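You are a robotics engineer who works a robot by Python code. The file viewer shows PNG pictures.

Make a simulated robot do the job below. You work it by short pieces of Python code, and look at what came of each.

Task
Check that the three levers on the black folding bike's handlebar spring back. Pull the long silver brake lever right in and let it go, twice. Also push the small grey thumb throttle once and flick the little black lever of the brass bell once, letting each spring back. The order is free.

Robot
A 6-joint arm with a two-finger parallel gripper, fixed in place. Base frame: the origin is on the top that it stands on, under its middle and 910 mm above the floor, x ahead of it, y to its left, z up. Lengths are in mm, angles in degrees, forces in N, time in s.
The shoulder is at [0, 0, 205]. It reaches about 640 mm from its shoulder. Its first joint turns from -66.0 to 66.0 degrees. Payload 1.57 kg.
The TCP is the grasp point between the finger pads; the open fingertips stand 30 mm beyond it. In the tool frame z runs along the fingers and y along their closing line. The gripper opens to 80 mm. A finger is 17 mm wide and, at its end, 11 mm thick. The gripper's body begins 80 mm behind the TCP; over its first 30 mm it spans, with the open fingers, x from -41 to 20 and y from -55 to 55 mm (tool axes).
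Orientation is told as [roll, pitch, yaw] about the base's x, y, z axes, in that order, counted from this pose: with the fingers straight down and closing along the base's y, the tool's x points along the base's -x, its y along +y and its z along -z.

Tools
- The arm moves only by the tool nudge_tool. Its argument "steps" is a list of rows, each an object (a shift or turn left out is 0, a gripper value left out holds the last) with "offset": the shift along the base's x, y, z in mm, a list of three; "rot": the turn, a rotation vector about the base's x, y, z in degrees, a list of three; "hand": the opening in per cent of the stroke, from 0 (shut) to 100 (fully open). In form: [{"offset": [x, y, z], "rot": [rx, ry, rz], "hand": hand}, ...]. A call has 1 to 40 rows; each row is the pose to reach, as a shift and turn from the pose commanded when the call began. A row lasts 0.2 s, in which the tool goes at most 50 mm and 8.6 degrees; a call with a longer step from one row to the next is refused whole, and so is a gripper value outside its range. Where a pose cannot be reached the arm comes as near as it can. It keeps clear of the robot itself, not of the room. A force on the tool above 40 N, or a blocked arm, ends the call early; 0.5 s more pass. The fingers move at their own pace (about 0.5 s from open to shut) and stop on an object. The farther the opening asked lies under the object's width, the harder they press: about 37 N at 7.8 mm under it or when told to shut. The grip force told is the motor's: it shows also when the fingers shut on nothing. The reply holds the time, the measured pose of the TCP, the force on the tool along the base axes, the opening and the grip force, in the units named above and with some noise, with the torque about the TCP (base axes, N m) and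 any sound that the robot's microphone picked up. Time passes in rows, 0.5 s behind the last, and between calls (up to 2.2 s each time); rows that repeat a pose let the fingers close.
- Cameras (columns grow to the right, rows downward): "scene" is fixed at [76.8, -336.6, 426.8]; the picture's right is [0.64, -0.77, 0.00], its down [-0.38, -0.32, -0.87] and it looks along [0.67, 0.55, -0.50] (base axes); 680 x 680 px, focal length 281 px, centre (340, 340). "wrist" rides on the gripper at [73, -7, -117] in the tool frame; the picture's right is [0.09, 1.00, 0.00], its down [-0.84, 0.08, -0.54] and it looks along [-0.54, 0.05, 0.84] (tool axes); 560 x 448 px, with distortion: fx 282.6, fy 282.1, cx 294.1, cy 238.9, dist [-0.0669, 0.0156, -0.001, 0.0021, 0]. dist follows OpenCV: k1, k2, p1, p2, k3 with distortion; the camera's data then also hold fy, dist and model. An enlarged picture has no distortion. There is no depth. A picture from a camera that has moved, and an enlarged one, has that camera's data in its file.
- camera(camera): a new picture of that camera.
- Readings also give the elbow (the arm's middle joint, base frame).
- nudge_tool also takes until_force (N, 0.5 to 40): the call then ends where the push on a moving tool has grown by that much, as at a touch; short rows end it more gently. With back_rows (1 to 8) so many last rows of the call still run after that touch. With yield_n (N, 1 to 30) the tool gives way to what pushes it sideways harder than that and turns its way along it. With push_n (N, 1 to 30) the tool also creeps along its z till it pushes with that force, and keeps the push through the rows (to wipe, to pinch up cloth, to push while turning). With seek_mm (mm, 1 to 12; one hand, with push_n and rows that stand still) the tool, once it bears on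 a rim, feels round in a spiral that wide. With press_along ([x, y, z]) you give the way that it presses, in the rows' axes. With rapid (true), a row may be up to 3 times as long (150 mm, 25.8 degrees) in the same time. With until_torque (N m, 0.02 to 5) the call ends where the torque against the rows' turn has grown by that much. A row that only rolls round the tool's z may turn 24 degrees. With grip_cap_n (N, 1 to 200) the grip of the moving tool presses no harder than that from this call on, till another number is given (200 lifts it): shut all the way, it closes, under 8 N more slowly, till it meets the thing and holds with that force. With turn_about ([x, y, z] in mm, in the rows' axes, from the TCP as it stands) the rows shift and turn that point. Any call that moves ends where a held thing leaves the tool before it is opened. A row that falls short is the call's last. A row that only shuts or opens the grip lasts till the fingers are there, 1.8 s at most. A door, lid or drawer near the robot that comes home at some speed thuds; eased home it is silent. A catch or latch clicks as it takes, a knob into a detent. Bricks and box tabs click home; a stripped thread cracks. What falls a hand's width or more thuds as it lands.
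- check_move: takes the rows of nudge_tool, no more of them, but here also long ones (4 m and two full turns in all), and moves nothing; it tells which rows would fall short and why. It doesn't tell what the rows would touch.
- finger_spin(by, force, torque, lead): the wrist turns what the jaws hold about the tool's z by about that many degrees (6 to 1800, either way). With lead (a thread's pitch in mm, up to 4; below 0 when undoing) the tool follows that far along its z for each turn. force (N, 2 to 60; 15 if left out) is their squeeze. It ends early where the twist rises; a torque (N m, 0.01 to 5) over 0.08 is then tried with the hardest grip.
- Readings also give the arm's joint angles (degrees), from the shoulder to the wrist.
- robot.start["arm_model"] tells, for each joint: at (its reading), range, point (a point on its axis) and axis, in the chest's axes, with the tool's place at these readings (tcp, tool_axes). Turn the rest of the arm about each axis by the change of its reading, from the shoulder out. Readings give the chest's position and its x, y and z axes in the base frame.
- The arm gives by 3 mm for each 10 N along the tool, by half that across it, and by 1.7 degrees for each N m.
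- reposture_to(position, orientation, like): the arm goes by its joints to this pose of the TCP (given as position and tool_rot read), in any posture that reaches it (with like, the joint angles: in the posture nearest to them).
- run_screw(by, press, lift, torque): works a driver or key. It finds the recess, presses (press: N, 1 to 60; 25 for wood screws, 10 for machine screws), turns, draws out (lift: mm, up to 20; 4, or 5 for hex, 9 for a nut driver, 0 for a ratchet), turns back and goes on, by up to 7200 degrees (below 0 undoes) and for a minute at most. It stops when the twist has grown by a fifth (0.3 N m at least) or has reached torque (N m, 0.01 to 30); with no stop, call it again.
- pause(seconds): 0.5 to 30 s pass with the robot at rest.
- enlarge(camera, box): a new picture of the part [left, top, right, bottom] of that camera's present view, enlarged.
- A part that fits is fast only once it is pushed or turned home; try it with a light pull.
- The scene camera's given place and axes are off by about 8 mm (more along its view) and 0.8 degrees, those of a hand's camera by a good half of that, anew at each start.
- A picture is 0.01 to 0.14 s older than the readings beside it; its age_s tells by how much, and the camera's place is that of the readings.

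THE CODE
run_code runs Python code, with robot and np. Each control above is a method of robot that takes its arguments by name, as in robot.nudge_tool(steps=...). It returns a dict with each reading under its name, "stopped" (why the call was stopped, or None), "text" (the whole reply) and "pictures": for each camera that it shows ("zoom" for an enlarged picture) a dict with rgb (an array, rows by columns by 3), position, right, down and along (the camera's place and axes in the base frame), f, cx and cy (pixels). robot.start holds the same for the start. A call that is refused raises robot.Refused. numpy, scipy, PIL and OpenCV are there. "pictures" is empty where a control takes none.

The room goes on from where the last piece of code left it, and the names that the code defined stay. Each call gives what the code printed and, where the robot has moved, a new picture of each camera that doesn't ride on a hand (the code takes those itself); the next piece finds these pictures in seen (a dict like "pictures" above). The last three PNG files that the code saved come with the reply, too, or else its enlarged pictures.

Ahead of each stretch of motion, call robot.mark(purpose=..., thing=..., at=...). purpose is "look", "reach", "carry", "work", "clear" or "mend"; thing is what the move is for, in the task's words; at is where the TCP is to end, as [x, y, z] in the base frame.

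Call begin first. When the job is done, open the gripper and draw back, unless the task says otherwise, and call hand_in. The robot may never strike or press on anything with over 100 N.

Request:
begin()

```text
The code runs in /workdir/runs/start0.
clock: 0.0
position: [154.6, -170.5, 311.0]
tool_rot: [-0.2, 0.0, -0.2]
contact_force: [-0.1, 0.6, 0.2]
torque: [0.01, 0.04, 0.0]
grip_width: 80.1
grip_force: 0.1
joint angles: [37.6, 8.9, 0.0, 57.0, -0.1, 114.0, -37.5]
elbow: [45.4, -35.0, 423.5]
chest position: [0.1, 0.4, 205.1]
chest axes: [[1.0, 0.0, 0.0], [0.0, 1.0, 0.0], [0.0, 0.0, 1.0]]
at 0 s; pictures: scene
```

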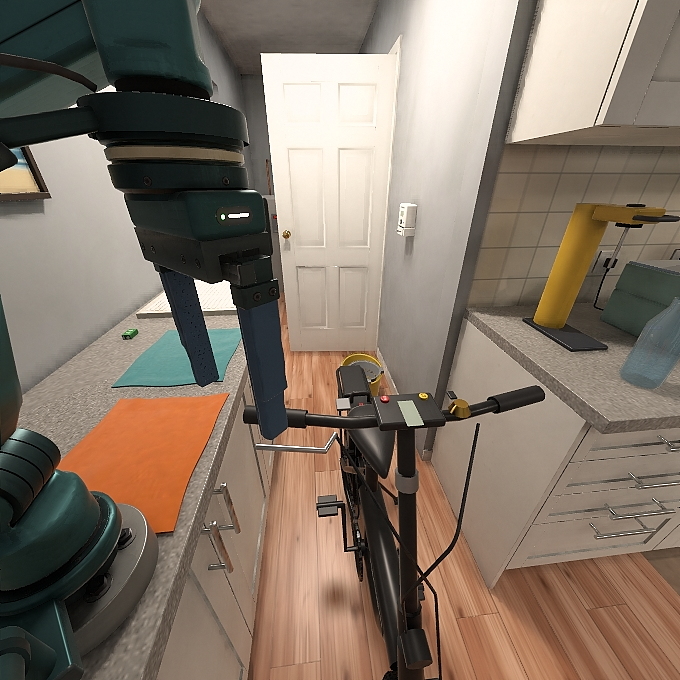

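```python
from PIL import Image
print(robot.start.keys())
print(robot.start['arm_model'])
def save(p,name):
    Image.fromarray(p['rgb']).save(name)
def info(p):
    return {k:v for k,v in p.items() if k!='rgb'}
w0=robot.camera(camera='wrist')
print(w0['text'])
w0=w0['pictures']['wrist']; print(info(w0)); save(w0,'w0.png')
z1=robot.enlarge(camera='scene',box=[235,360,395,520])['pictures']['zoom']; save(z1,'z1.png'); print(info(z1), z1['rgb'].shape)
z2=robot.enlarge(camera='scene',box=[400,350,520,470])['pictures']['zoom']; save(z2,'z2.png'); print(info(z2))
s0=robot.start['pictures']['scene']; print(info(s0))
```

```text
dict_keys(['stopped', 'text', 'clock', 'position', 'tool_rot', 'contact_force', 'torque', 'grip_width', 'grip_force', 'joint angles', 'elbow', 'chest position', 'chest axes', 'pictures', 'arm_model'])
{'at': [37.58, 8.86, 0.0, 57.05, -0.11, 113.97, -37.51], 'range': [[-64.0, 64.0], [-84.0, 118.0], [0.0, 0.0], [2.0, 147.0], [-164.0, 164.0], [-115.0, 115.0], [-172.0, 172.0]], 'point': [[0.0, 0.0, -105.0], [0.0, 0.0, 0.0], [8.3, -6.4, 67.2], [46.1, -35.5, 220.5], [83.2, -64.0, 267.1], [153.6, -169.2, 320.8], [153.6, -169.4, 261.8]], 'axis': [[0.0, 0.0, -1.0], [0.6099, 0.7925, 0.0], [0.0, 0.0, 0.0], [0.6099, 0.7925, 0.0], [0.7235, -0.5568, 0.4081], [0.6105, 0.792, -0.0017], [0.0006, -0.0026, -1.0]], 'slides': [False, False, False, False, False, False, False], 'tcp': [153.7, -169.8, 106.8], 'tool_axes': [[-1.0, 0.0021, -0.0006], [0.0021, 1.0, -0.0026], [0.0006, -0.0026, -1.0]]}
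taken
{'position': array([  79.2, -175.8,  428.4]), 'right': array([-0.0912,  0.9958, -0.003 ]), 'down': array([0.8368, 0.0783, 0.5419]), 'along': array([ 0.5399,  0.047 , -0.8404]), 'f': 282.6, 'cx': 294.1, 'cy': 238.9, 'fy': 282.1, 'dist': array([-0.0669,  0.0156, -0.001 ,  0.0021,  0.    ]), 'model': 'radial', 'age_s': 0.031}
{'position': array([  76.8, -336.6,  426.8]), 'right': array([ 0.6364, -0.7714,  0.    ]), 'down': array([-0.3827, -0.3157, -0.8683]), 'along': array([ 0.6698,  0.5525, -0.4961]), 'f': 1194.0, 'cx': 446.2, 'cy': -85.0, 'age_s': 0.032} (680, 680, 3)
{'position': array([  76.8, -336.6,  426.8]), 'right': array([ 0.6364, -0.7714,  0.    ]), 'down': array([-0.3827, -0.3157, -0.8683]), 'along': array([ 0.6698,  0.5525, -0.4961]), 'f': 1591.9, 'cx': -340.0, 'cy': -56.7, 'age_s': 0.032}
{'position': array([  76.8, -336.6,  426.8]), 'right': array([ 0.6364, -0.7714,  0.    ]), 'down': array([-0.3827, -0.3157, -0.8683]), 'along': array([ 0.6698,  0.5525, -0.4961]), 'f': 280.9, 'cx': 340.0, 'cy': 340.0, 'age_s': 0.032}
at 0 s; pictures: w0.png, z1.png, z2.png
```

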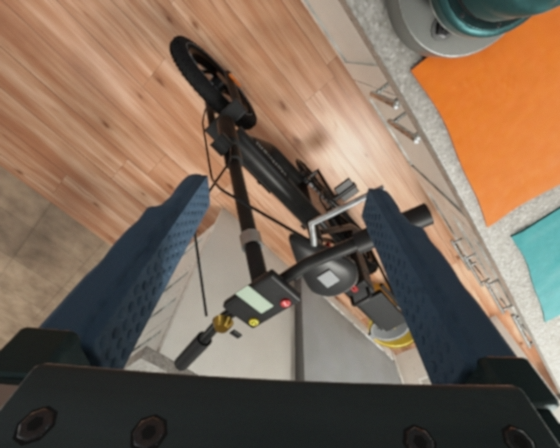

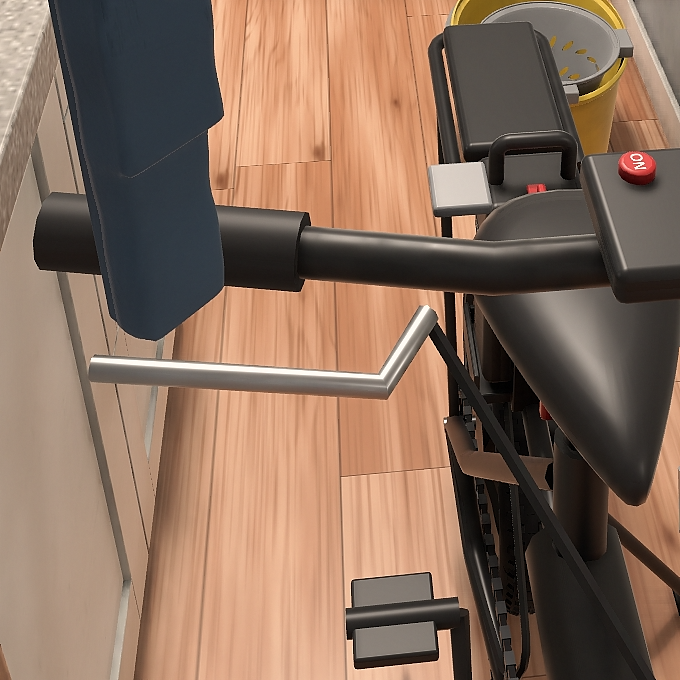

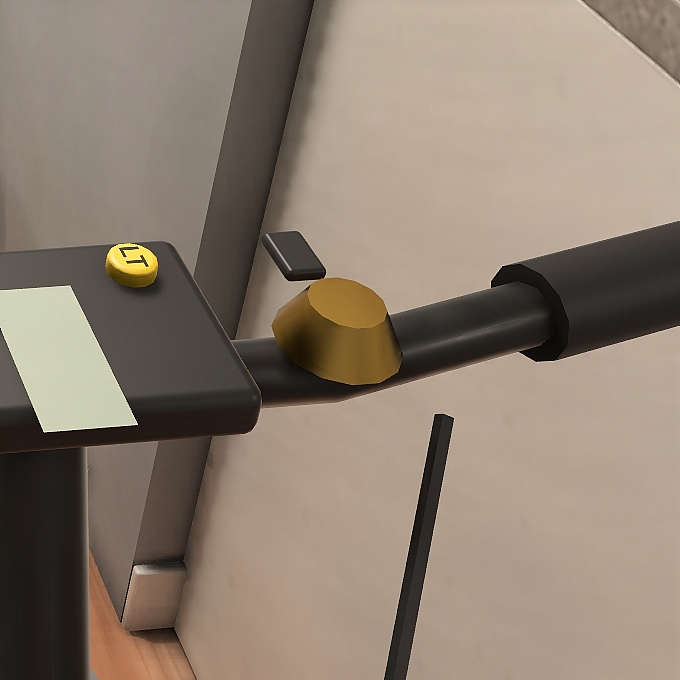

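```python
wz1=robot.enlarge(camera='wrist',box=[290,170,440,320])['pictures']['zoom']; save(wz1,'wz1.png'); print(info(wz1), wz1['rgb'].shape)
wz2=robot.enlarge(camera='wrist',box=[170,250,310,390])['pictures']['zoom']; save(wz2,'wz2.png'); print(info(wz2), wz2['rgb'].shape)
z3=robot.enlarge(camera='scene',box=[230,320,560,650])['pictures']['zoom']; save(z3,'z3.png'); print(info(z3))
```

```text
{'position': array([  79.2, -175.8,  428.4]), 'right': array([-0.0912,  0.9958, -0.003 ]), 'down': array([0.8368, 0.0783, 0.5419]), 'along': array([ 0.5399,  0.047 , -0.8404]), 'f': 821.2, 'cx': 69.8, 'cy': 203.9, 'age_s': 0.031} (445, 560, 3)
{'position': array([  79.2, -175.8,  428.4]), 'right': array([-0.0912,  0.9958, -0.003 ]), 'down': array([0.8368, 0.0783, 0.5419]), 'along': array([ 0.5399,  0.047 , -0.8404]), 'f': 864.5, 'cx': 452.3, 'cy': -34.1, 'age_s': 0.031} (445, 560, 3)
{'position': array([  76.8, -336.6,  426.8]), 'right': array([ 0.6364, -0.7714,  0.    ]), 'down': array([-0.3827, -0.3157, -0.8683]), 'along': array([ 0.6698,  0.5525, -0.4961]), 'f': 578.9, 'cx': 226.7, 'cy': 41.2, 'age_s': 0.032}
at 0 s; pictures: wz1.png, wz2.png, z3.png
```

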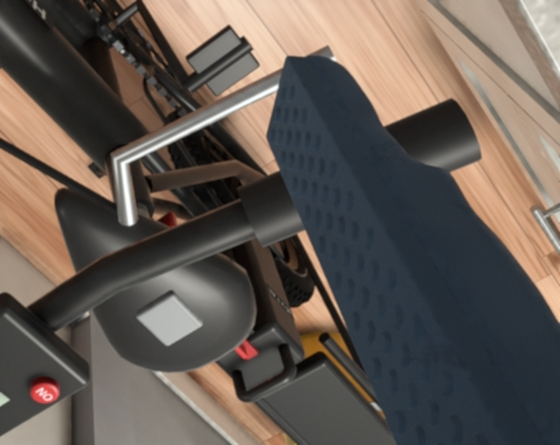

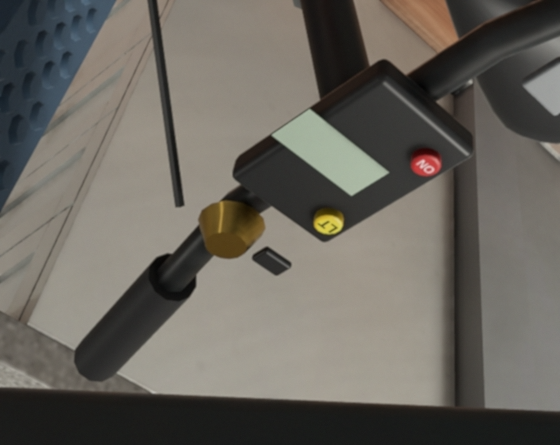

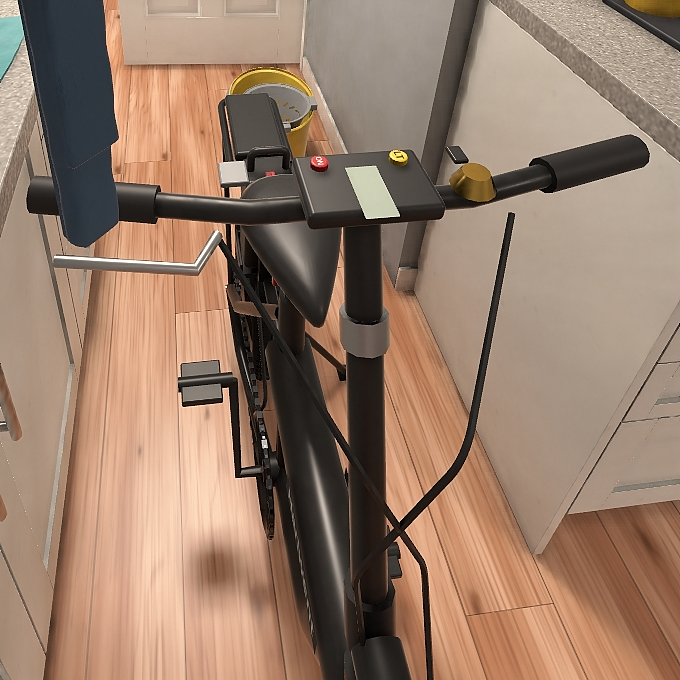

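```python
def ray(p,u,v):
    if 'dist' in p:
        import cv2
        K=np.array([[p['f'],0,p['cx']],[0,p['fy'],p['cy']],[0,0,1]])
        x,y=cv2.undistortPoints(np.array([[[u,v]]],float),K,np.array(p['dist'],float))[0,0]
    else:
        x=(u-p['cx'])/p['f']; y=(v-p['cy'])/p['f']
    d=x*np.array(p['right'])+y*np.array(p['down'])+np.array(p['along'])
    return np.array(p['position'],float), d/np.linalg.norm(d)
def tri(*obs):
    A=np.zeros((3,3));b=np.zeros(3);R=[]
    for p,u,v in obs:
        o,d=ray(p,u,v);M=np.eye(3)-np.outer(d,d);A+=M;b+=M@o;R.append((o,M))
    X=np.linalg.solve(A,b)
    return X,[round(float(np.linalg.norm(M@(X-o))),1) for o,M in R]
def proj(p,X):
    d=np.array(X,float)-p['position']
    x=d@p['right']/(d@p['along']);y=d@p['down']/(d@p['along'])
    if 'dist' in p:
        k1,k2,p1,p2,k3=p['dist'];r2=x*x+y*y;q=1+k1*r2+k2*r2*r2
        x,y=x*q+2*p1*x*y+p2*(r2+2*x*x),y*q+p1*(r2+2*y*y)+2*p2*x*y
        return np.array([p['cx']+p['f']*x,p['cy']+p['fy']*y])
    return np.array([p['cx']+p['f']*x,p['cy']+p['f']*y])
np.set_printoptions(precision=1,suppress=True)
pts={
'on':[(z1,637,163),(wz1,44,392)],
'on2':[(z1,637,163),(wz2,426,164)],
'lt':[(z2,132,259),(wz2,328,224)],
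'belltop':[(z2,347,303),(wz2,230,243)],
'belllev':[(z2,294,252),(wz2,272,261)],
'thr':[(z1,459,185),(wz1,169,319)],
'brk_bend':[(z1,385,386),(wz1,119,158)],
'brk_piv':[(z1,428,313),(wz1,128,221)],
'brk_tip':[(z1,91,368),(wz1,331,54)],
'grip_in':[(z1,303,251),(wz1,255,216)],
'grip_end':[(z1,42,231),(wz1,465,128)],
'grip2_in':[(z2,531,312),(wz2,173,277)],
'grip2_end':[(z3,640,151),(wz2,94,362)],
'scr1':[(z2,71,286),(wz2,352,196)],
'scr2':[(z2,138,425),(wz2,272,135)],
'scr3':[(z2,45,432),(wz2,309,109)],
}
P={}
for k,o in pts.items():
    P[k],e=tri(*o);print(k,P[k],e)
```

```text
on [ 413.2 -160.5  100.4] [1.7, 1.7]
on2 [ 414.1 -159.9   99.4] [1.7, 1.7]
lt [ 457.  -210.3  105.7] [2.7, 2.7]
belltop [ 485.9 -266.1   99.7] [2.3, 2.3]
belllev [ 506.2 -243.8   94. ] [2.6, 2.6]
thr [382.3 -92.1  69. ] [0.4, 0.4]
brk_bend [ 287.5 -132.5   60. ] [1.7, 1.7]
brk_piv [ 324.1 -122.9   60.8] [0.6, 0.6]
brk_tip [226.6 -34.9  49.9] [3.0, 3.0]
grip_in [326.  -49.9  44.4] [1.4, 1.4]
grip_end [261.7  48.6  43.2] [1.5, 1.5]
grip2_in [ 543.3 -307.9   80.8] [3.2, 3.2]
grip2_end [ 633.5 -367.1   82.3] [4.5, 4.5]
scr1 [ 442.6 -198.4   97.9] [2.6, 2.6]
scr2 [ 397.3 -240.   102.9] [1.8, 1.8]
scr3 [ 379.9 -221.5  101.3] [1.2, 1.2]
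at 0 s; pictures: none, as the robot has not moved
```

```python
z4=robot.enlarge(camera='scene',box=[315,385,375,445])['pictures']['zoom']; save(z4,'z4.png')
z5=robot.enlarge(camera='scene',box=[432,378,482,428])['pictures']['zoom']; save(z5,'z5.png')
wz3=robot.enlarge(camera='wrist',box=[140,20,440,260])['pictures']['zoom']; save(wz3,'wz3.png')
```

```text
at 0 s; pictures: z4.png, z5.png, wz3.png
```

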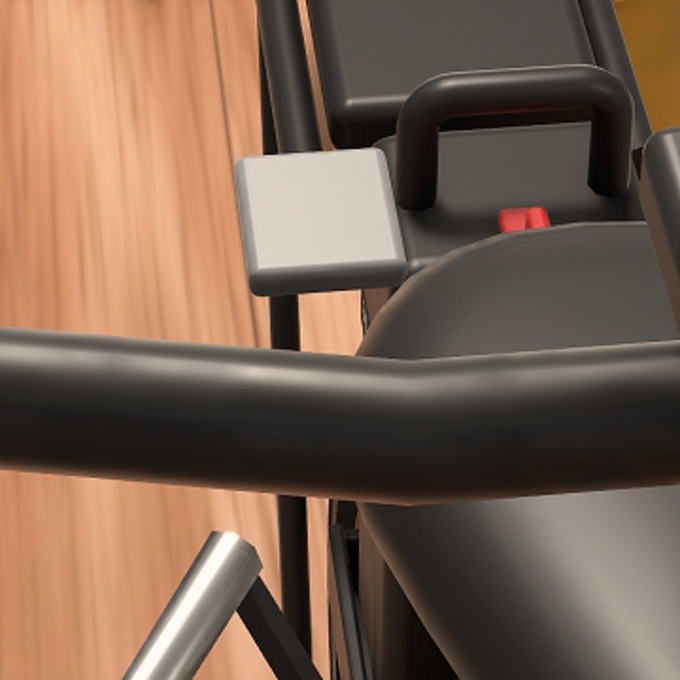

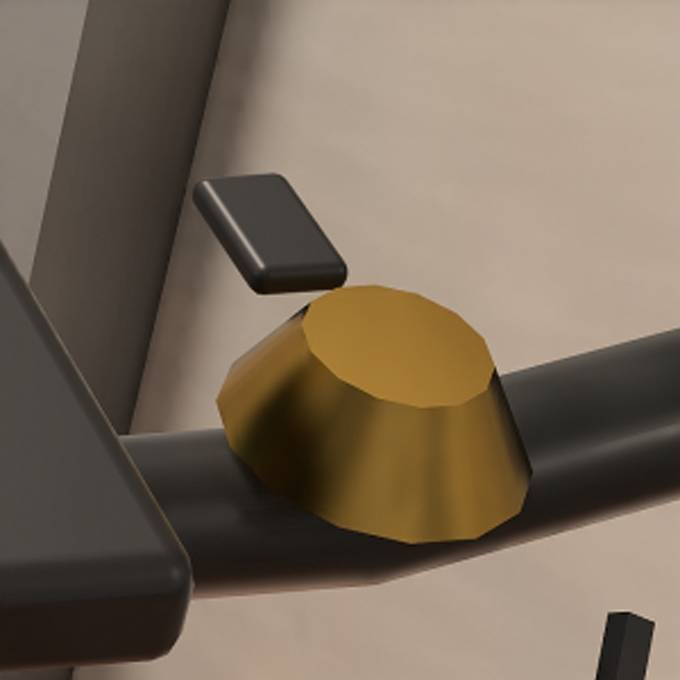

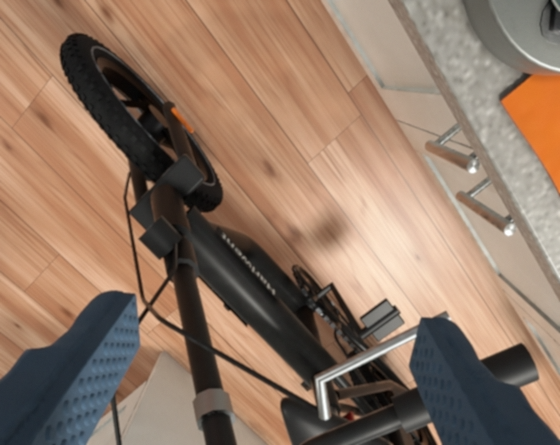

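```python
from scipy.spatial.transform import Rotation as Rot, Slerp
R0=np.diag([-1.,1,-1])
def Rof(rpy): return Rot.from_euler('xyz',rpy,degrees=True)
state={'p':np.array(robot.start['position'],float),'R':Rof(robot.start['tool_rot'])}
def rows_of(poses,hands=None):
    rows=[]
    for i,(p,R) in enumerate(poses):
        r={'offset':[float(x) for x in (np.array(p)-state['p'])],'rot':[float(x) for x in (R*state['R'].inv()).as_rotvec(degrees=True)]}
        if hands is not None and hands[i] is not None: r['hand']=float(hands[i])
        rows.append(r)
    return rows
def line(p1,R1,n,p0=None,Ra=None,ease=True):
    p0=state['p'] if p0 is None else np.array(p0,float); Ra=state['R'] if Ra is None else Ra
    rv=(R1*Ra.inv()).as_rotvec(); out=[]
    for i in range(1,n+1):
        t=i/n; s=t*t*(3-2*t) if ease else t
        out.append((p0+(np.array(p1,float)-p0)*s,Rot.from_rotvec(rv*s)*Ra))
    return out
def show(r):
    print({k:r[k] for k in ['clock','position','tool_rot','contact_force','torque','grip_width','stopped']})
def run(poses,hands=None,**kw):
    r=robot.nudge_tool(steps=rows_of(poses,hands),**kw)
    if r['stopped'] is None and 'yield_n' not in kw and 'push_n' not in kw:
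        state['p']=np.array(poses[-1][0],float); state['R']=poses[-1][1]
    else:
        state['p']=np.array(r['position'],float); state['R']=Rof(r['tool_rot'])
    print(r['text'])
    return r
tgt=[212,-82,170]; Rt=Rof([0,0,25])
ps=line(tgt,Rt,8)
print(robot.check_move(steps=rows_of(ps))['text'])
robot.mark(purpose='reach',thing='long silver brake lever',at=tgt)
r1=run(ps)
print(r1['pictures'].keys())
c=robot.camera(camera='wrist'); w1=c['pictures']['wrist']; save(w1,'w1.png'); print(info(w1))
```

```text
every row is in reach
clock: 2.1
position: [211.1, -81.1, 171.3]
tool_rot: [-0.1, 0.2, 25.0]
contact_force: [-0.6, 0.3, 0.0]
torque: [-0.02, 0.04, 0.03]
grip_width: 80.1
grip_force: 0.0
joint angles: [10.7, 2.6, 0.0, 107.8, -0.1, 69.6, -35.6]
elbow: [33.3, -5.5, 429.6]
joints allow a turn about the tool's z of: [200.0, -130.0]
chest position: [0.1, 0.4, 205.1]
chest axes: [[1.0, 0.0, 0.0], [0.0, 1.0, 0.0], [0.0, 0.0, 1.0]]
dict_keys([])
{'position': array([ 147.1, -117.3,  287.1]), 'right': array([-0.5,  0.9, -0. ]), 'down': array([0.7, 0.4, 0.5]), 'along': array([ 0.5,  0.3, -0.8]), 'f': 282.6, 'cx': 294.1, 'cy': 238.9, 'fy': 282.1, 'dist': array([-0.1,  0. , -0. ,  0. ,  0. ]), 'model': 'radial', 'age_s': 0.039}
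at 2 s; pictures: scene, w1.png
```

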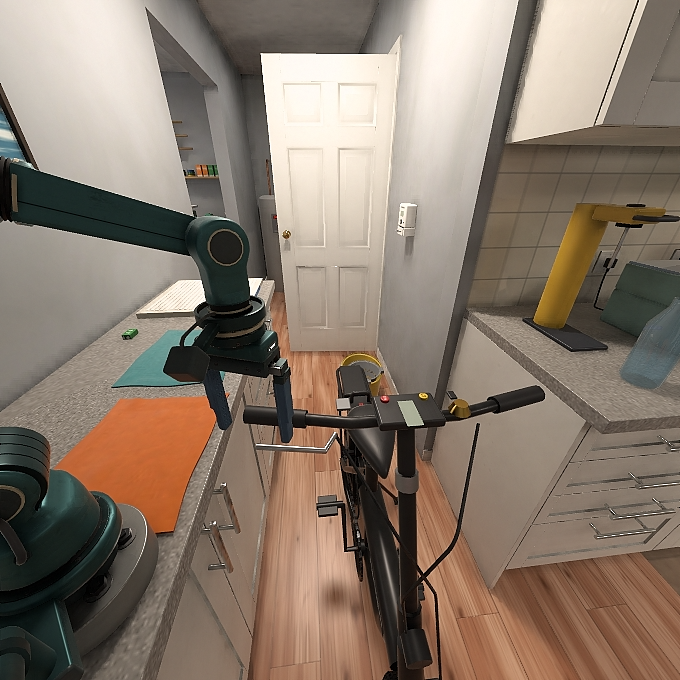

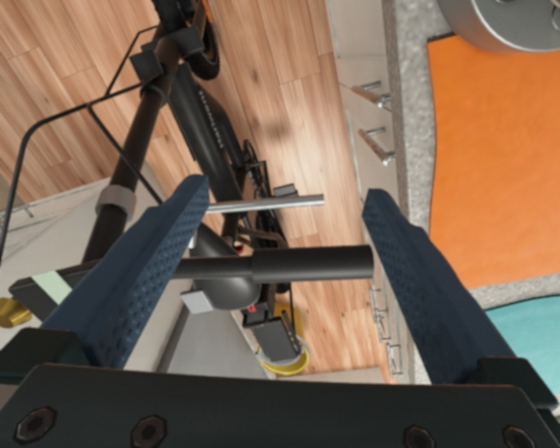

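```python
s1=seen['scene']
a1=robot.enlarge(camera='wrist',box=[170,160,390,336])['pictures']['zoom']; save(a1,'a1.png')
a2=robot.enlarge(camera='wrist',box=[0,240,130,344])['pictures']['zoom']; save(a2,'a2.png')
a3=robot.enlarge(camera='scene',box=[200,340,360,500])['pictures']['zoom']; save(a3,'a3.png')
```

```text
at 2 s; pictures: a1.png, a2.png, a3.png
```

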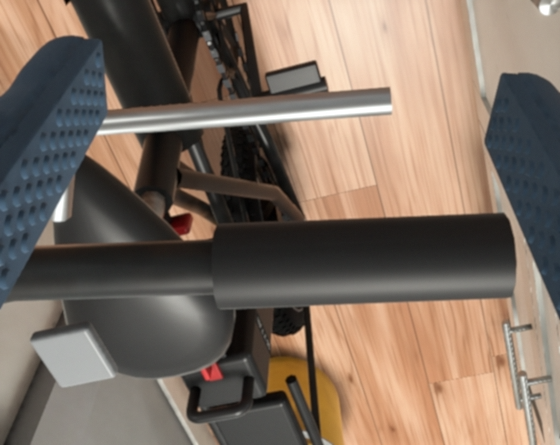

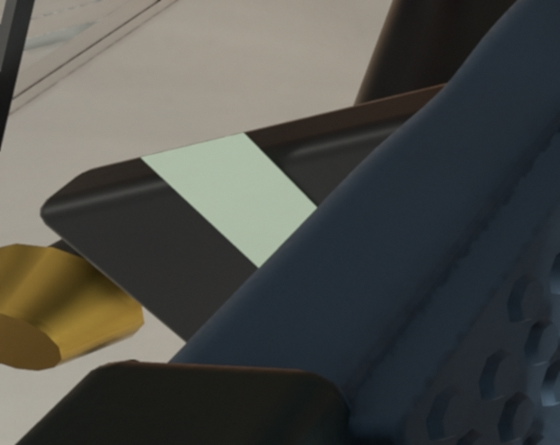

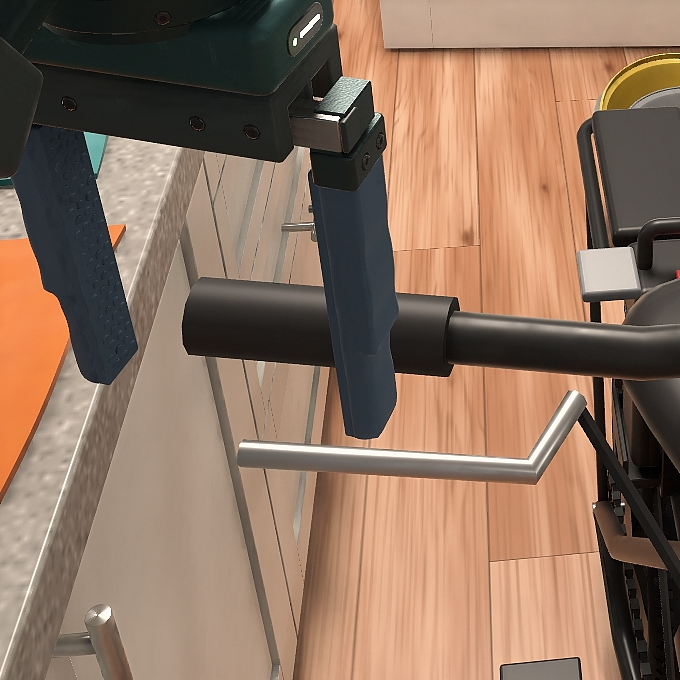

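```python
from PIL import ImageDraw
def crop(p,box,scale,name=None,marks=None,grid=10):
    im=Image.fromarray(p['rgb']).crop(box); im=im.resize((im.width*scale,im.height*scale),Image.BICUBIC)
    d=ImageDraw.Draw(im)
    for x in range((box[0]//grid+1)*grid,box[2],grid):
        X=(x-box[0]+.5)*scale; d.line([(X,0),(X,6)],fill='cyan'); d.text((X-8,7),str(x),fill='cyan')
    for y in range((box[1]//grid+1)*grid,box[3],grid):
        Y=(y-box[1]+.5)*scale; d.line([(0,Y),(6,Y)],fill='cyan'); d.text((8,Y-5),str(y),fill='cyan')
    for m in (marks if marks is not None else []):
        X=(m[0]-box[0]+.5)*scale;Y=(m[1]-box[1]+.5)*scale; d.line([(X-4,Y),(X+4,Y)],fill='red'); d.line([(X,Y-4),(X,Y+4)],fill='red')
    if name: im.save(name)
    return im
def sheet(ims,cols,name):
    w=max(i.width for i in ims);h=max(i.height for i in ims)
    S=Image.new('RGB',(w*cols,h*((len(ims)+cols-1)//cols)))
    for k,i in enumerate(ims): S.paste(i,((k%cols)*w,(k//cols)*h))
    S.save(name)
def around(p,u,v,r=20,scale=8,**k): return crop(p,(int(u-r),int(v-r),int(u+r),int(v+r)),scale,marks=[(u,v)],**k)
sheet([around(s1,174,531),around(w0,412,71),around(w1,427,43),around(s1,229,392),around(w0,488,226),around(w1,466,289)],3,'c1.png')
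sheet([around(s1,223,485),around(w0,416,137),around(w1,389,161),around(s1,213,524),around(w0,396,106),around(w1,384,103)],3,'c2.png')
for k,o in {'tip':[(z1,91,368),(wz1,331,54),(a1,391,101)],'thr':[(z1,459,185),(wz1,169,319),(a1,72,358)],'gin':[(z1,303,251),(wz1,255,216),(a1,216,266)],'gend':[(z1,42,231),(wz1,465,128),(a1,508,255)]}.items():
    print(k,tri(*o),tri(o[0],o[2]),tri(o[1],o[2]))
```

```text
tip (array([225.2, -38.7,  54.8]), [2.5, 4.1, 2.1]) (array([225.4, -42. ,  59.5]), [0.6, 0.6]) (array([229.2, -33.6,  40.1]), [3.0, 3.0])
thr (array([373.7, -97.7,  81.8]), [3.0, 3.1, 3.7]) (array([373.2, -99.7,  83.2]), [2.9, 2.9]) (array([ 351.3, -100.7,  106.3]), [0.0, 0.0])
gin (array([315.6, -61.3,  63.7]), [2.1, 6.0, 4.9]) (array([314.5, -65.8,  67.9]), [1.9, 1.9]) (array([266.5, -80.1, 133.9]), [0.9, 0.9])
gend (array([262.2,  47.1,  45. ]), [0.3, 2.8, 2.6]) (array([261.9,  44.1,  48.7]), [1.1, 1.1]) (array([264.9,  50.9,  39. ]), [2.7, 2.7])
at 2 s; pictures: c1.png, c2.png
```

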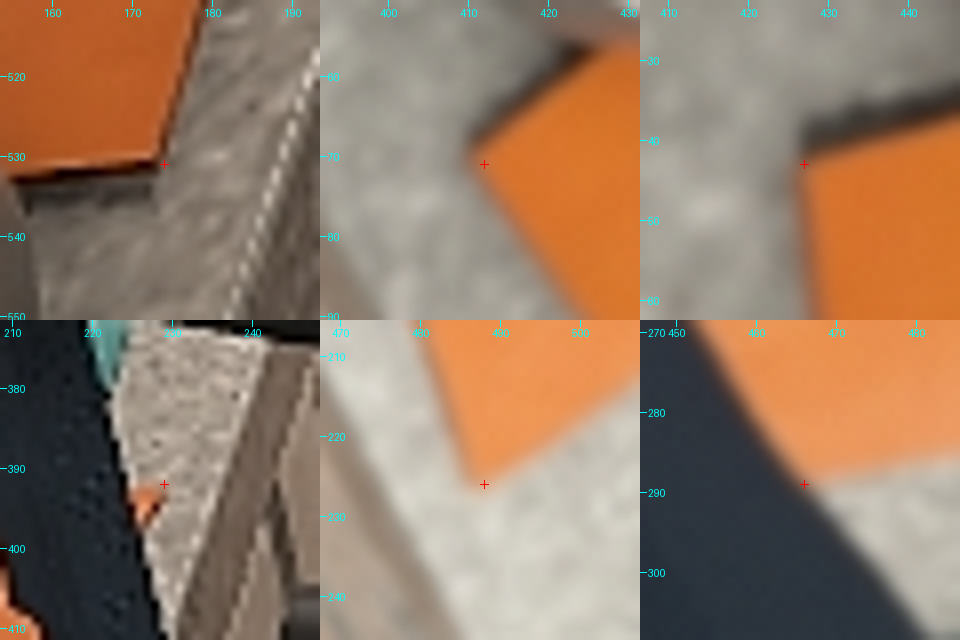

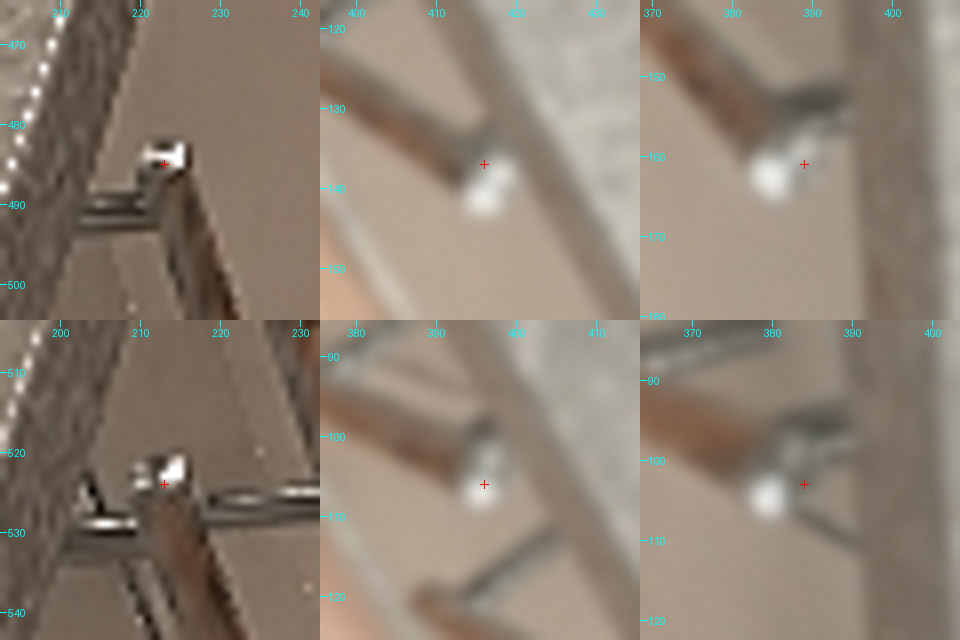

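```python
from scipy.optimize import least_squares
def toolpt(r,v):
    return np.array(r['position'],float)+Rof(r['tool_rot']).as_matrix()@R0@np.array(v,float)
for v in [(0,40,30),(0,-40,30),(8.5,40,30),(-8.5,40,30),(8.5,-40,30),(-8.5,-40,30),(8.5,-51,30),(-8.5,-51,30),(8.5,51,30)]:
    print(v,proj(a1,toolpt(r1,v)),proj(a3,toolpt(r1,v)),proj(z1,toolpt(robot.start,v)),proj(s0,toolpt(robot.start,v)))
def is_scene(p): return np.linalg.norm(np.array(p['position'])-np.array(s0['position']))<1
def corr(p,x):
    c=x[:6] if is_scene(p) else x[6:12]
    B=np.array([p['right'],p['down'],p['along']]).T
    B2=B@Rot.from_rotvec(c[3:],degrees=True).as_matrix()
    q=dict(p);q['position']=np.array(p['position'])+B@c[:3];q['right'],q['down'],q['along']=B2.T
    return q
obs={
'on':[(z1,637,163,2),(wz1,44,392,2),(wz2,426,164,2)],
'lt':[(z2,132,259,2),(wz2,328,224,2)],
'belltop':[(z2,347,303,2),(wz2,230,244,2)],
'belllev':[(z2,294,251,3),(wz2,272,262,2)],
'thr':[(z1,459,184,2),(wz1,169,320,2),(a1,71,358,2)],
'brk_bend':[(z1,385,386,3),(wz1,119,158,3)],
'brk_piv':[(z1,428,313,3),(wz1,128,221,3),(a1,59,218,4)],
'brk_tip':[(z1,91,368,2),(wz1,331,54,3),(a1,391,101,2)],
'grip_in':[(z1,303,251,4),(wz1,255,216,4),(a1,222,266,4)],
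'grip_end':[(z1,42,231,4),(wz1,465,128,4),(a1,508,255,4)],
'grip2_in':[(z2,531,312,4),(wz2,173,277,4)],
'scr1':[(z2,71,286,2),(wz2,352,196,2)],
'scr2':[(z2,138,425,2),(wz2,272,135,2),(a2,141,157,3)],
'scr3':[(z2,45,432,2),(wz2,309,109,2),(a2,244,132,3)],
'cl1':[(s1,173.3,529.8,.7),(w0,410,69,.7),(w1,426.5,42,.7)],
'cl2':[(a3,126,224,2),(w0,486.5,227.5,.7)],
'h1':[(a3,98,616,2),(w0,416,141,1),(w1,385,162.5,1)],
'h2':[(s1,212.3,522.7,1),(w0,395.5,106.5,1),(w1,379.5,104.5,1)],
'ped':[(z1,346,623,4),(wz1,247,45,4)],
}
def ba(obs,known):
    keys=list(obs); X0=[tri(*[o[:3] for o in obs[k]])[0] for k in keys]
    sig=np.array([5,5,9,.6,.6,.6,3,3,5,.35,.35,.35])
    def res(x):
        r=list(x[:12]/sig)
        for i,k in enumerate(keys):
            for p,u,v,s in obs[k]: r+=list((proj(corr(p,x),x[12+3*i:15+3*i])-[u,v])/s)
        for X,p,u,v,s in known: r+=list((proj(corr(p,x),X)-[u,v])/s)
        return np.array(r)
    so=least_squares(res,np.r_[np.zeros(12),np.ravel(X0)],loss='soft_l1')
    x=so.x; cov=np.linalg.inv(so.jac.T@so.jac); sd=np.sqrt(np.diag(cov))
    print('cam',np.round(x[:12],2).tolist(),'cost',so.cost)
    out={}
    for i,k in enumerate(keys):
        out[k]=x[12+3*i:15+3*i]; print(k,out[k],sd[12+3*i:15+3*i],[np.round(proj(corr(p,x),out[k])-[u,v],1).tolist() for p,u,v,s in obs[k]])
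    for X,p,u,v,s in known: print('known',proj(corr(p,x),X)-[u,v])
    return x[:12],out
cx,P=ba(obs,[])
```

```text
(0, 40, 30) [483.1 139.3] [124.4 347.4] [-101.2   74.6] [211.2 377.5]
(0, -40, 30) [140.  110.6] [355.9 396.4] [152.  265.9] [270.8 422.5]
(8.5, 40, 30) [491.3 106.5] [108.6 367. ] [-142.4   95.1] [201.5 382.4]
(-8.5, 40, 30) [475.3 170.3] [139.6 328.6] [-61.9  55. ] [220.5 372.9]
(8.5, -40, 30) [138.3  76.2] [344.  417.9] [108.7 297. ] [260.6 429.9]
(-8.5, -40, 30) [141.6 143.2] [367.4 375.7] [192.9 236.5] [280.4 415.6]
(8.5, -51, 30) [88.4 71.9] [378.1 425.3] [152.8 332.5] [271.  438.2]
(-8.5, -51, 30) [ 94.5 139.4] [400.4 382.5] [237.1 268. ] [290.8 423. ]
(8.5, 51, 30) [538.5 110.5] [ 77.9 360.4] [-169.6   73.2] [195.1 377.2]
cam [-1.73, -1.04, -4.9, 0.47, 0.36, -0.11, 4.28, 2.01, 19.29, -0.52, 0.26, 0.23] cost 11.567218705249536
on [ 430.4 -152.9   88. ] [6.3 4.2 8.4] [[-0.1, 0.2], [0.4, 0.2], [-0.4, 0.1]]
lt [ 481.6 -203.8   88.4] [7.8 4.6 9.1] [[0.1, -0.2], [0.0, -0.3]]
belltop [ 519.6 -262.5   76.6] [ 9.4  4.8 10.1] [[-0.2, 0.5], [-0.0, 1.0]]
belllev [ 538.6 -238.9   73. ] [10.1  4.9 10.4] [[-0.4, 1.0], [-0.0, 0.8]]
thr [391.2 -86.9  65.6] [5.3 4.1 8. ] [[-0.2, 0.1], [-0.7, 0.2], [0.3, 0.1]]
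brk_bend [ 298.4 -125.4   51. ] [4.7 4.1 8.4] [[-0.2, 0.3], [-0.1, 0.6]]
brk_piv [ 336.1 -115.4   51.7] [4.8 3.9 8. ] [[0.4, -0.5], [0.8, 0.5], [-0.2, -2.1]]
brk_tip [232.5 -32.1  51. ] [3.5 3.6 7.4] [[-0.1, 0.1], [1.5, -0.7], [-0.6, 0.1]]
grip_in [329.6 -49.2  48.2] [5.8 4.6 9.2] [[-0.8, 0.6], [-2.9, 0.9], [1.3, 0.7]]
grip_end [262.7  42.4  55. ] [ 5.8  7.3 11.5] [[1.2, -2.2], [1.5, -1.6], [-0.8, -1.4]]
grip2_in [ 586.6 -307.9   52.2] [14.6  5.5 13.1] [[-0.1, 0.3], [-0.0, 0.5]]
scr1 [ 465.1 -191.5   81.4] [7.4 4.5 9. ] [[0.2, -0.5], [0.0, -1.0]]
scr2 [ 420.1 -234.7   83.7] [5.5 4.3 7.9] [[-0.0, -0.5], [-0.9, -0.5], [0.4, -0.2]]
scr3 [ 400.8 -215.1   83.3] [5.2 4.2 7.7] [[-0.0, 0.1], [-0.1, -0.2], [0.0, 0.4]]
cl1 [ 90.5 -21.1   2.4] [2.7 3.  6.7] [[-1.0, 0.3], [-0.2, 1.8], [0.0, 0.0]]
cl2 [313.7 198.1 -10.6] [ 8.9 13.1 16.2] [[-0.0, 0.0], [-0.0, 0.0]]
h1 [195.8  58.1 -94.1] [ 3.9  5.3 11.4] [[1.8, -0.4], [0.3, -0.4], [0.6, -0.5]]
h2 [144.2   4.3 -88.9] [3.  3.7 9.6] [[0.5, 0.1], [0.3, 0.2], [0.2, -0.3]]
ped [ 482.3  100.7 -596.6] [27.1 23.2 67.7] [[0.6, -0.6], [0.2, -1.4]]
at 2 s; pictures: none, as the robot has not moved
```

```python
known=[(toolpt(r1,(0,40,30)),a1,493,108,3),(toolpt(r1,(0,-40,30)),a1,104,74,3),(toolpt(r1,(0,40,30)),a3,123,368,3)]
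cx,P=ba(obs,known)
ms=[toolpt(r1,(a,b,30)) for a in (-8.5,8.5) for b in (-51,-40,40,51)]
crop(a3,(40,300,440,460),3,'c1.png',marks=[proj(corr(a3,cx),m) for m in ms],grid=20)
crop(a1,(0,0,560,200),2,'c2.png',marks=[proj(corr(a1,cx),m) for m in ms],grid=20)
ms=[toolpt(robot.start,(a,b,30)) for a in (-8.5,8.5) for b in (-51,-40,40,51)]
crop(s0,(170,340,310,460),6,'c3.png',marks=[proj(corr(s0,cx),m) for m in ms],grid=20)
```

```text
cam [-1.84, -4.63, -6.69, 0.41, 0.61, -0.13, 1.28, 3.33, 17.7, -0.74, 0.48, 0.22] cost 13.32933578465064
on [ 433.2 -153.9   90.2] [4.4 1.9 4. ] [[-0.1, 0.1], [0.4, 0.1], [-0.4, 0.1]]
lt [ 485.4 -205.    89.9] [5.7 2.  4.5] [[0.1, -0.2], [0.0, -0.4]]
belltop [ 524.7 -264.1   77.2] [7.  2.3 5.2] [[-0.2, 0.4], [-0.0, 0.9]]
belllev [ 544.2 -240.3   73.5] [7.7 2.3 5.7] [[-0.3, 0.8], [-0.0, 0.7]]
thr [393.6 -87.8  67.9] [3.1 1.5 3.1] [[-0.3, 0.1], [-0.9, 0.1], [0.4, 0.3]]
brk_bend [ 299.8 -126.7   54.3] [3.4 2.3 5.4] [[-0.2, 0.3], [-0.1, 0.5]]
brk_piv [ 338.  -116.5   54.3] [3.1 1.6 3.9] [[0.4, -0.5], [0.9, 0.4], [-0.3, -2.1]]
brk_tip [233.8 -33.9  54.9] [1.6 1.7 3.6] [[0.1, -0.0], [1.4, -0.3], [-0.4, -0.1]]
grip_in [331.6 -50.2  50.9] [4.4 2.9 5.9] [[-0.9, 0.6], [-3.0, 1.0], [1.4, 0.7]]
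grip_end [264.5  41.3  57.8] [4.5 6.7 9. ] [[1.0, -1.8], [1.2, -1.2], [-0.6, -1.3]]
grip2_in [ 594.3 -310.1   51.2] [12.2  3.1  8.7] [[-0.1, 0.2], [-0.0, 0.3]]
scr1 [ 468.6 -192.6   83. ] [5.4 2.  4.5] [[0.2, -0.5], [0.0, -1.1]]
scr2 [ 423.1 -236.    85.4] [2.9 1.7 2.6] [[-0.0, -0.2], [-0.6, -0.7], [0.2, 0.5]]
scr3 [ 403.4 -216.3   85.1] [2.7 1.6 2.5] [[0.0, 0.4], [0.2, -0.3], [-0.2, 1.0]]
cl1 [ 92.6 -22.7   5.4] [1.1 1.5 3.6] [[-0.4, 0.4], [-0.2, 2.3], [0.2, -0.0]]
cl2 [319.2 203.8 -14. ] [ 6.9 12.2 13. ] [[-0.3, 0.4], [-0.0, 0.2]]
h1 [198.   58.1 -92.9] [2.1 4.5 8.2] [[1.5, -0.4], [0.3, -0.3], [0.5, -0.5]]
h2 [146.2   3.6 -87. ] [1.4 2.8 6.9] [[0.6, 0.1], [0.4, 0.3], [0.2, -0.3]]
ped [ 499.4  112.  -629.3] [25.4 21.9 64. ] [[0.8, -0.8], [0.3, -1.9]]
known [-2.3 -1.4]
known [0.5 0.6]
known [-1.3 -2.6]
at 2 s; pictures: c1.png, c2.png, c3.png
```

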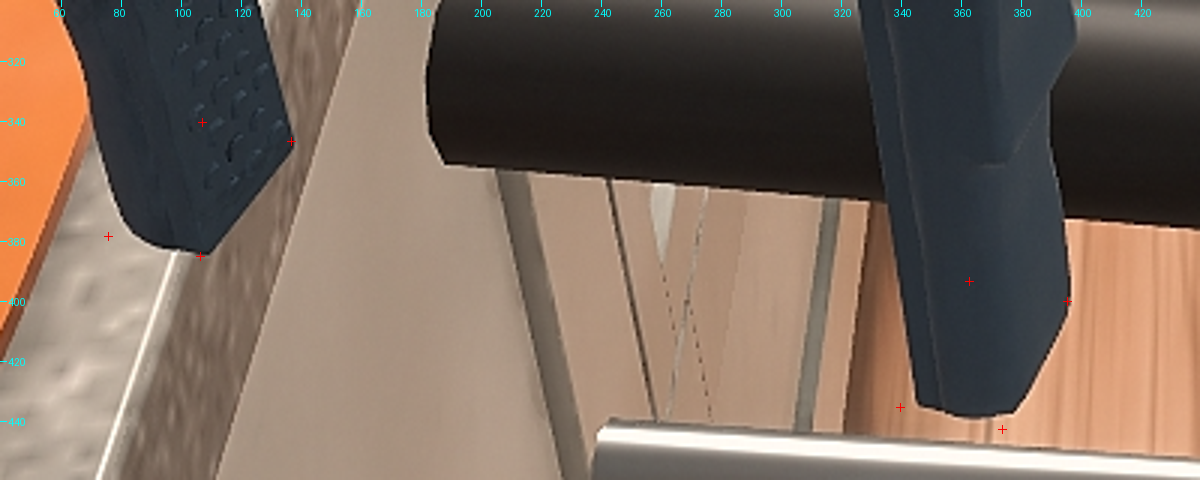

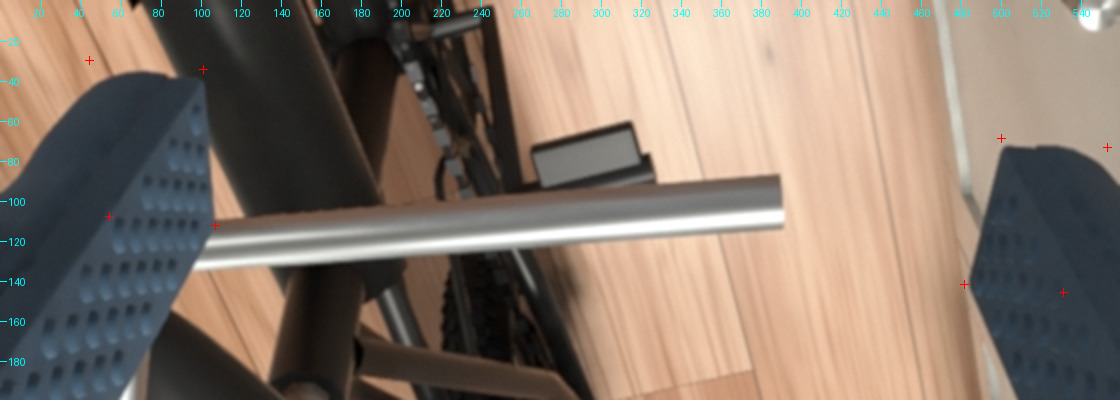

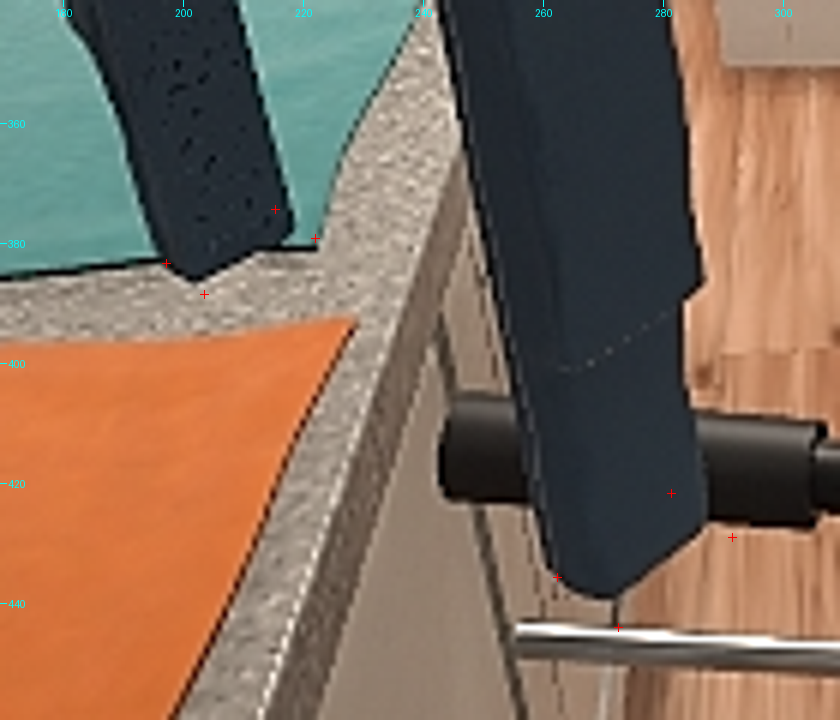

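```python
known+=[(toolpt(robot.start,(0,40,30)),s0,210,381.7,1),(toolpt(robot.start,(0,-49.5,29)),s0,279.5,433,1.5)]
cx,P=ba(obs,known)
piv=P['brk_piv'].copy(); tip=P['brk_tip'].copy(); bend=P['brk_bend'].copy()
zl=(tip[2]+bend[2])/2
u=(tip-bend);u[2]=0;u/=np.linalg.norm(u); n=np.array([u[1],-u[0],0]); yaw0=np.degrees(np.arctan2(n[1],n[0]))
cp=tip-22*u-13.5*n; cp[2]=zl+15
def brake_pose(a):
    Rz=Rof([0,0,-a]); q=piv+Rz.apply(cp-piv); return (q,Rz*Rof([0,0,yaw0]))
print(u,n,yaw0,cp,brake_pose(-5)[0],brake_pose(22)[0])
pa,Ra=brake_pose(-5.5)
ps=line(pa,Ra,7)
print(robot.check_move(steps=rows_of(ps+[brake_pose(a) for a in range(0,26,5)]))['text'])
robot.mark(purpose='reach',thing='long silver brake lever',at=pa.tolist())
r2=run(ps,hands=[70,35,0,0,0,0,0])
w2=robot.camera(camera='wrist')['pictures']['wrist']; save(w2,'w2.png')
b0=robot.enlarge(camera='scene',box=[235,380,365,510])['pictures']['zoom']; save(b0,'b0.png')
```

```text
cam [0.12, -2.67, -5.12, 0.51, 0.38, -0.05, 1.09, 3.4, 18.57, -0.65, 0.52, 0.25] cost 15.041182309761574
on [ 432.2 -153.9   89.9] [4.3 1.8 4. ] [[-0.0, 0.1], [0.4, 0.1], [-0.4, 0.0]]
lt [ 483.6 -204.7   90. ] [5.5 2.  4.4] [[0.1, -0.3], [0.0, -0.6]]
belltop [ 522.1 -263.4   77.8] [6.6 2.2 5. ] [[-0.1, 0.4], [-0.0, 0.7]]
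belllev [ 541.3 -239.7   74.1] [7.3 2.3 5.4] [[-0.3, 0.7], [-0.0, 0.6]]
thr [393.1 -87.8  67.4] [3.1 1.5 3.1] [[-0.2, 0.2], [-0.8, 0.1], [0.3, 0.3]]
brk_bend [ 299.8 -126.6   53.5] [3.4 2.3 5.4] [[-0.3, 0.4], [-0.1, 0.7]]
brk_piv [ 337.8 -116.4   53.7] [3.1 1.6 3.9] [[0.4, -0.4], [0.9, 0.6], [-0.3, -2.1]]
brk_tip [234.  -33.7  53.9] [1.6 1.7 3.7] [[0.0, 0.0], [1.2, 0.0], [-0.3, -0.1]]
grip_in [331.3 -50.3  50.4] [4.3 2.9 5.9] [[-0.9, 0.6], [-3.1, 1.1], [1.4, 0.7]]
grip_end [264.5  41.3  57.2] [4.5 6.5 8.9] [[1.1, -1.9], [1.0, -1.1], [-0.4, -1.4]]
grip2_in [ 590.  -308.9   52.6] [11.5  2.9  8.2] [[-0.0, 0.1], [-0.0, 0.2]]
scr1 [ 467.  -192.4   83. ] [5.2 2.  4.4] [[0.3, -0.6], [0.1, -1.2]]
scr2 [ 422.5 -235.5   84.8] [2.8 1.7 2.5] [[0.1, -0.2], [-0.2, -0.7], [0.1, 0.3]]
scr3 [ 403.  -215.9   84.5] [2.6 1.5 2.4] [[0.1, 0.3], [0.5, -0.3], [-0.3, 0.8]]
cl1 [ 92.7 -22.5   4.9] [1.1 1.5 3.5] [[-0.7, 0.3], [-0.3, 2.4], [0.1, 0.0]]
cl2 [317.5 201.5 -11.9] [ 5.6 10.1 10.4] [[-0.2, 0.3], [-0.0, 0.2]]
h1 [197.7  57.7 -92.2] [2.1 4.4 7.9] [[1.5, -0.3], [0.2, -0.2], [0.6, -0.5]]
h2 [146.2   3.6 -86.9] [1.3 2.8 6.8] [[0.5, 0.1], [0.3, 0.4], [0.2, -0.3]]
ped [ 491.1  107.4 -610.9] [21.  19.1 52. ] [[0.7, -0.7], [0.2, -1.7]]
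known [-1.  -1.3]
known [-0.5  0.7]
known [-3.5 -4.8]
known [1.3 0.7]
known [-0.7 -0.4]
[-0.6  0.8  0. ] [0.8 0.6 0. ] 35.27900943195369 [235.7 -59.4  68.7] [231.2 -68.5  68.7] [264.5 -25.3  68.7]
every row is in reach
clock: 3.9
position: [229.7, -69.1, 69.9]
tool_rot: [0.2, 0.3, 40.9]
contact_force: [0.3, -0.9, 0.1]
torque: [-0.07, 0.03, -0.03]
grip_width: 0.1
grip_force: 28.6
joint angles: [6.9, 17.8, 0.0, 120.7, 0.0, 41.8, -47.7]
elbow: [91.6, -8.8, 413.9]
joints allow a turn about the tool's z of: [220.0, -120.0]
chest position: [0.1, 0.4, 205.1]
chest axes: [[1.0, 0.0, 0.0], [0.0, 1.0, 0.0], [0.0, 0.0, 1.0]]
at 4 s; pictures: scene, w2.png, b0.png
```

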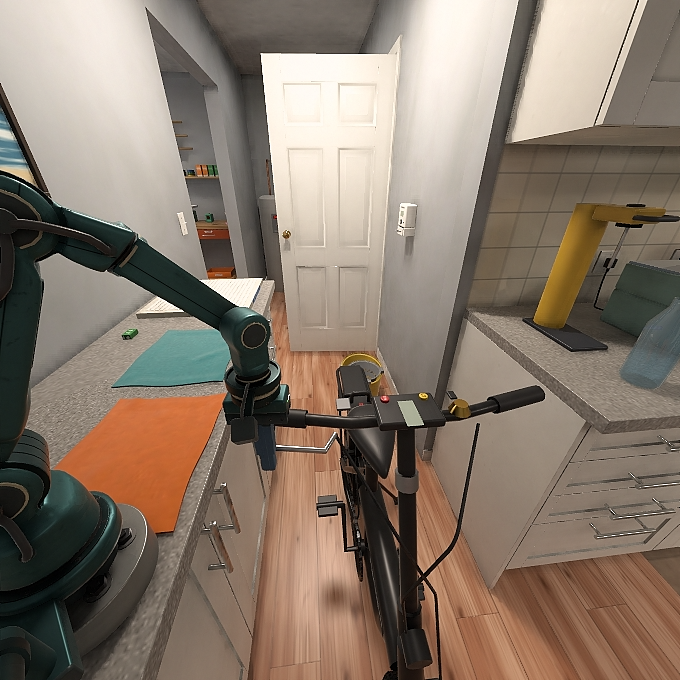

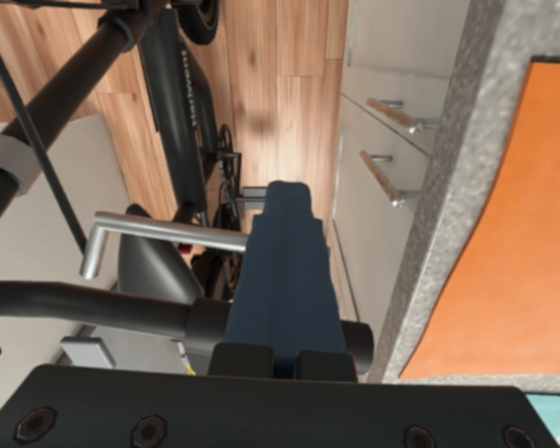

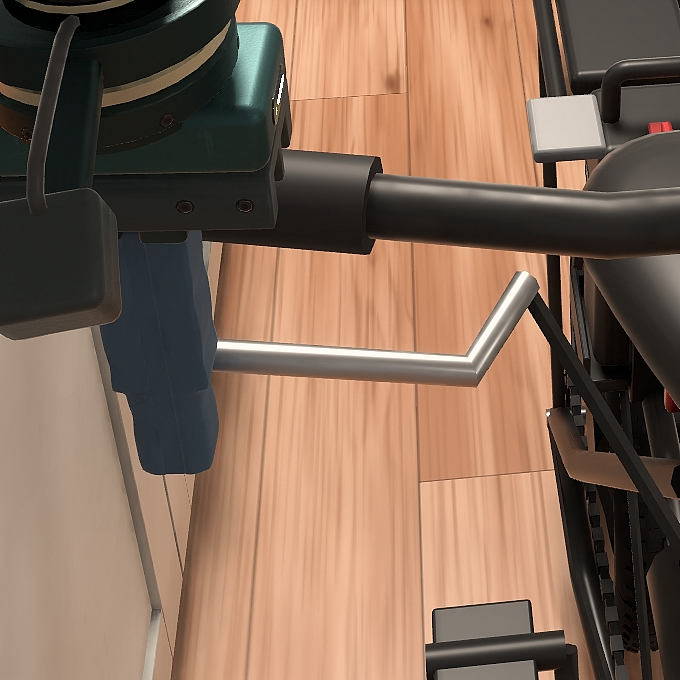

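```python
for k in ['brk_bend','brk_piv','thr','brk_tip']: print(k,proj(corr(w2,cx),P[k]))
a4=robot.enlarge(camera='wrist',box=[40,190,280,382])['pictures']['zoom']; save(a4,'a4.png')
ps=[brake_pose(a) for a in np.linspace(-3.3,25,14)]
robot.mark(purpose='work',thing='long silver brake lever',at=brake_pose(22)[0].tolist())
r3=run(ps,until_force=20)
w3=robot.camera(camera='wrist')['pictures']['wrist']; save(w3,'w3.png')
b1=robot.enlarge(camera='scene',box=[235,380,365,510])['pictures']['zoom']; save(b1,'b1.png')
def bang(p):
    a=np.array(p)-piv;b=cp-piv
    return np.degrees(np.arctan2(b[1],b[0])-np.arctan2(a[1],a[0]))
print(bang(r3['position']))
```

```text
brk_bend [106.1 221.2]
brk_piv [ 93.4 273. ]
thr [ 88.8 355.4]
brk_tip [326.6 254.5]
clock: 7.2
position: [266.4, -20.9, 69.5]
tool_rot: [0.1, 0.5, 10.5]
contact_force: [-7.3, -0.1, -0.4]
torque: [-0.01, 0.07, 0.04]
grip_width: 0.1
grip_force: 28.8
joint angles: [-4.1, 23.6, 0.0, 111.4, 0.2, 45.5, -6.7]
elbow: [111.7, 6.8, 402.3]
joints allow a turn about the tool's z of: [180.0, -160.0]
chest position: [0.1, 0.4, 205.1]
chest axes: [[1.0, 0.0, 0.0], [0.0, 1.0, 0.0], [0.0, 0.0, 1.0]]
heard: thud
24.040233495139834
at 7 s; pictures: scene, a4.png, w3.png, b1.png
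```

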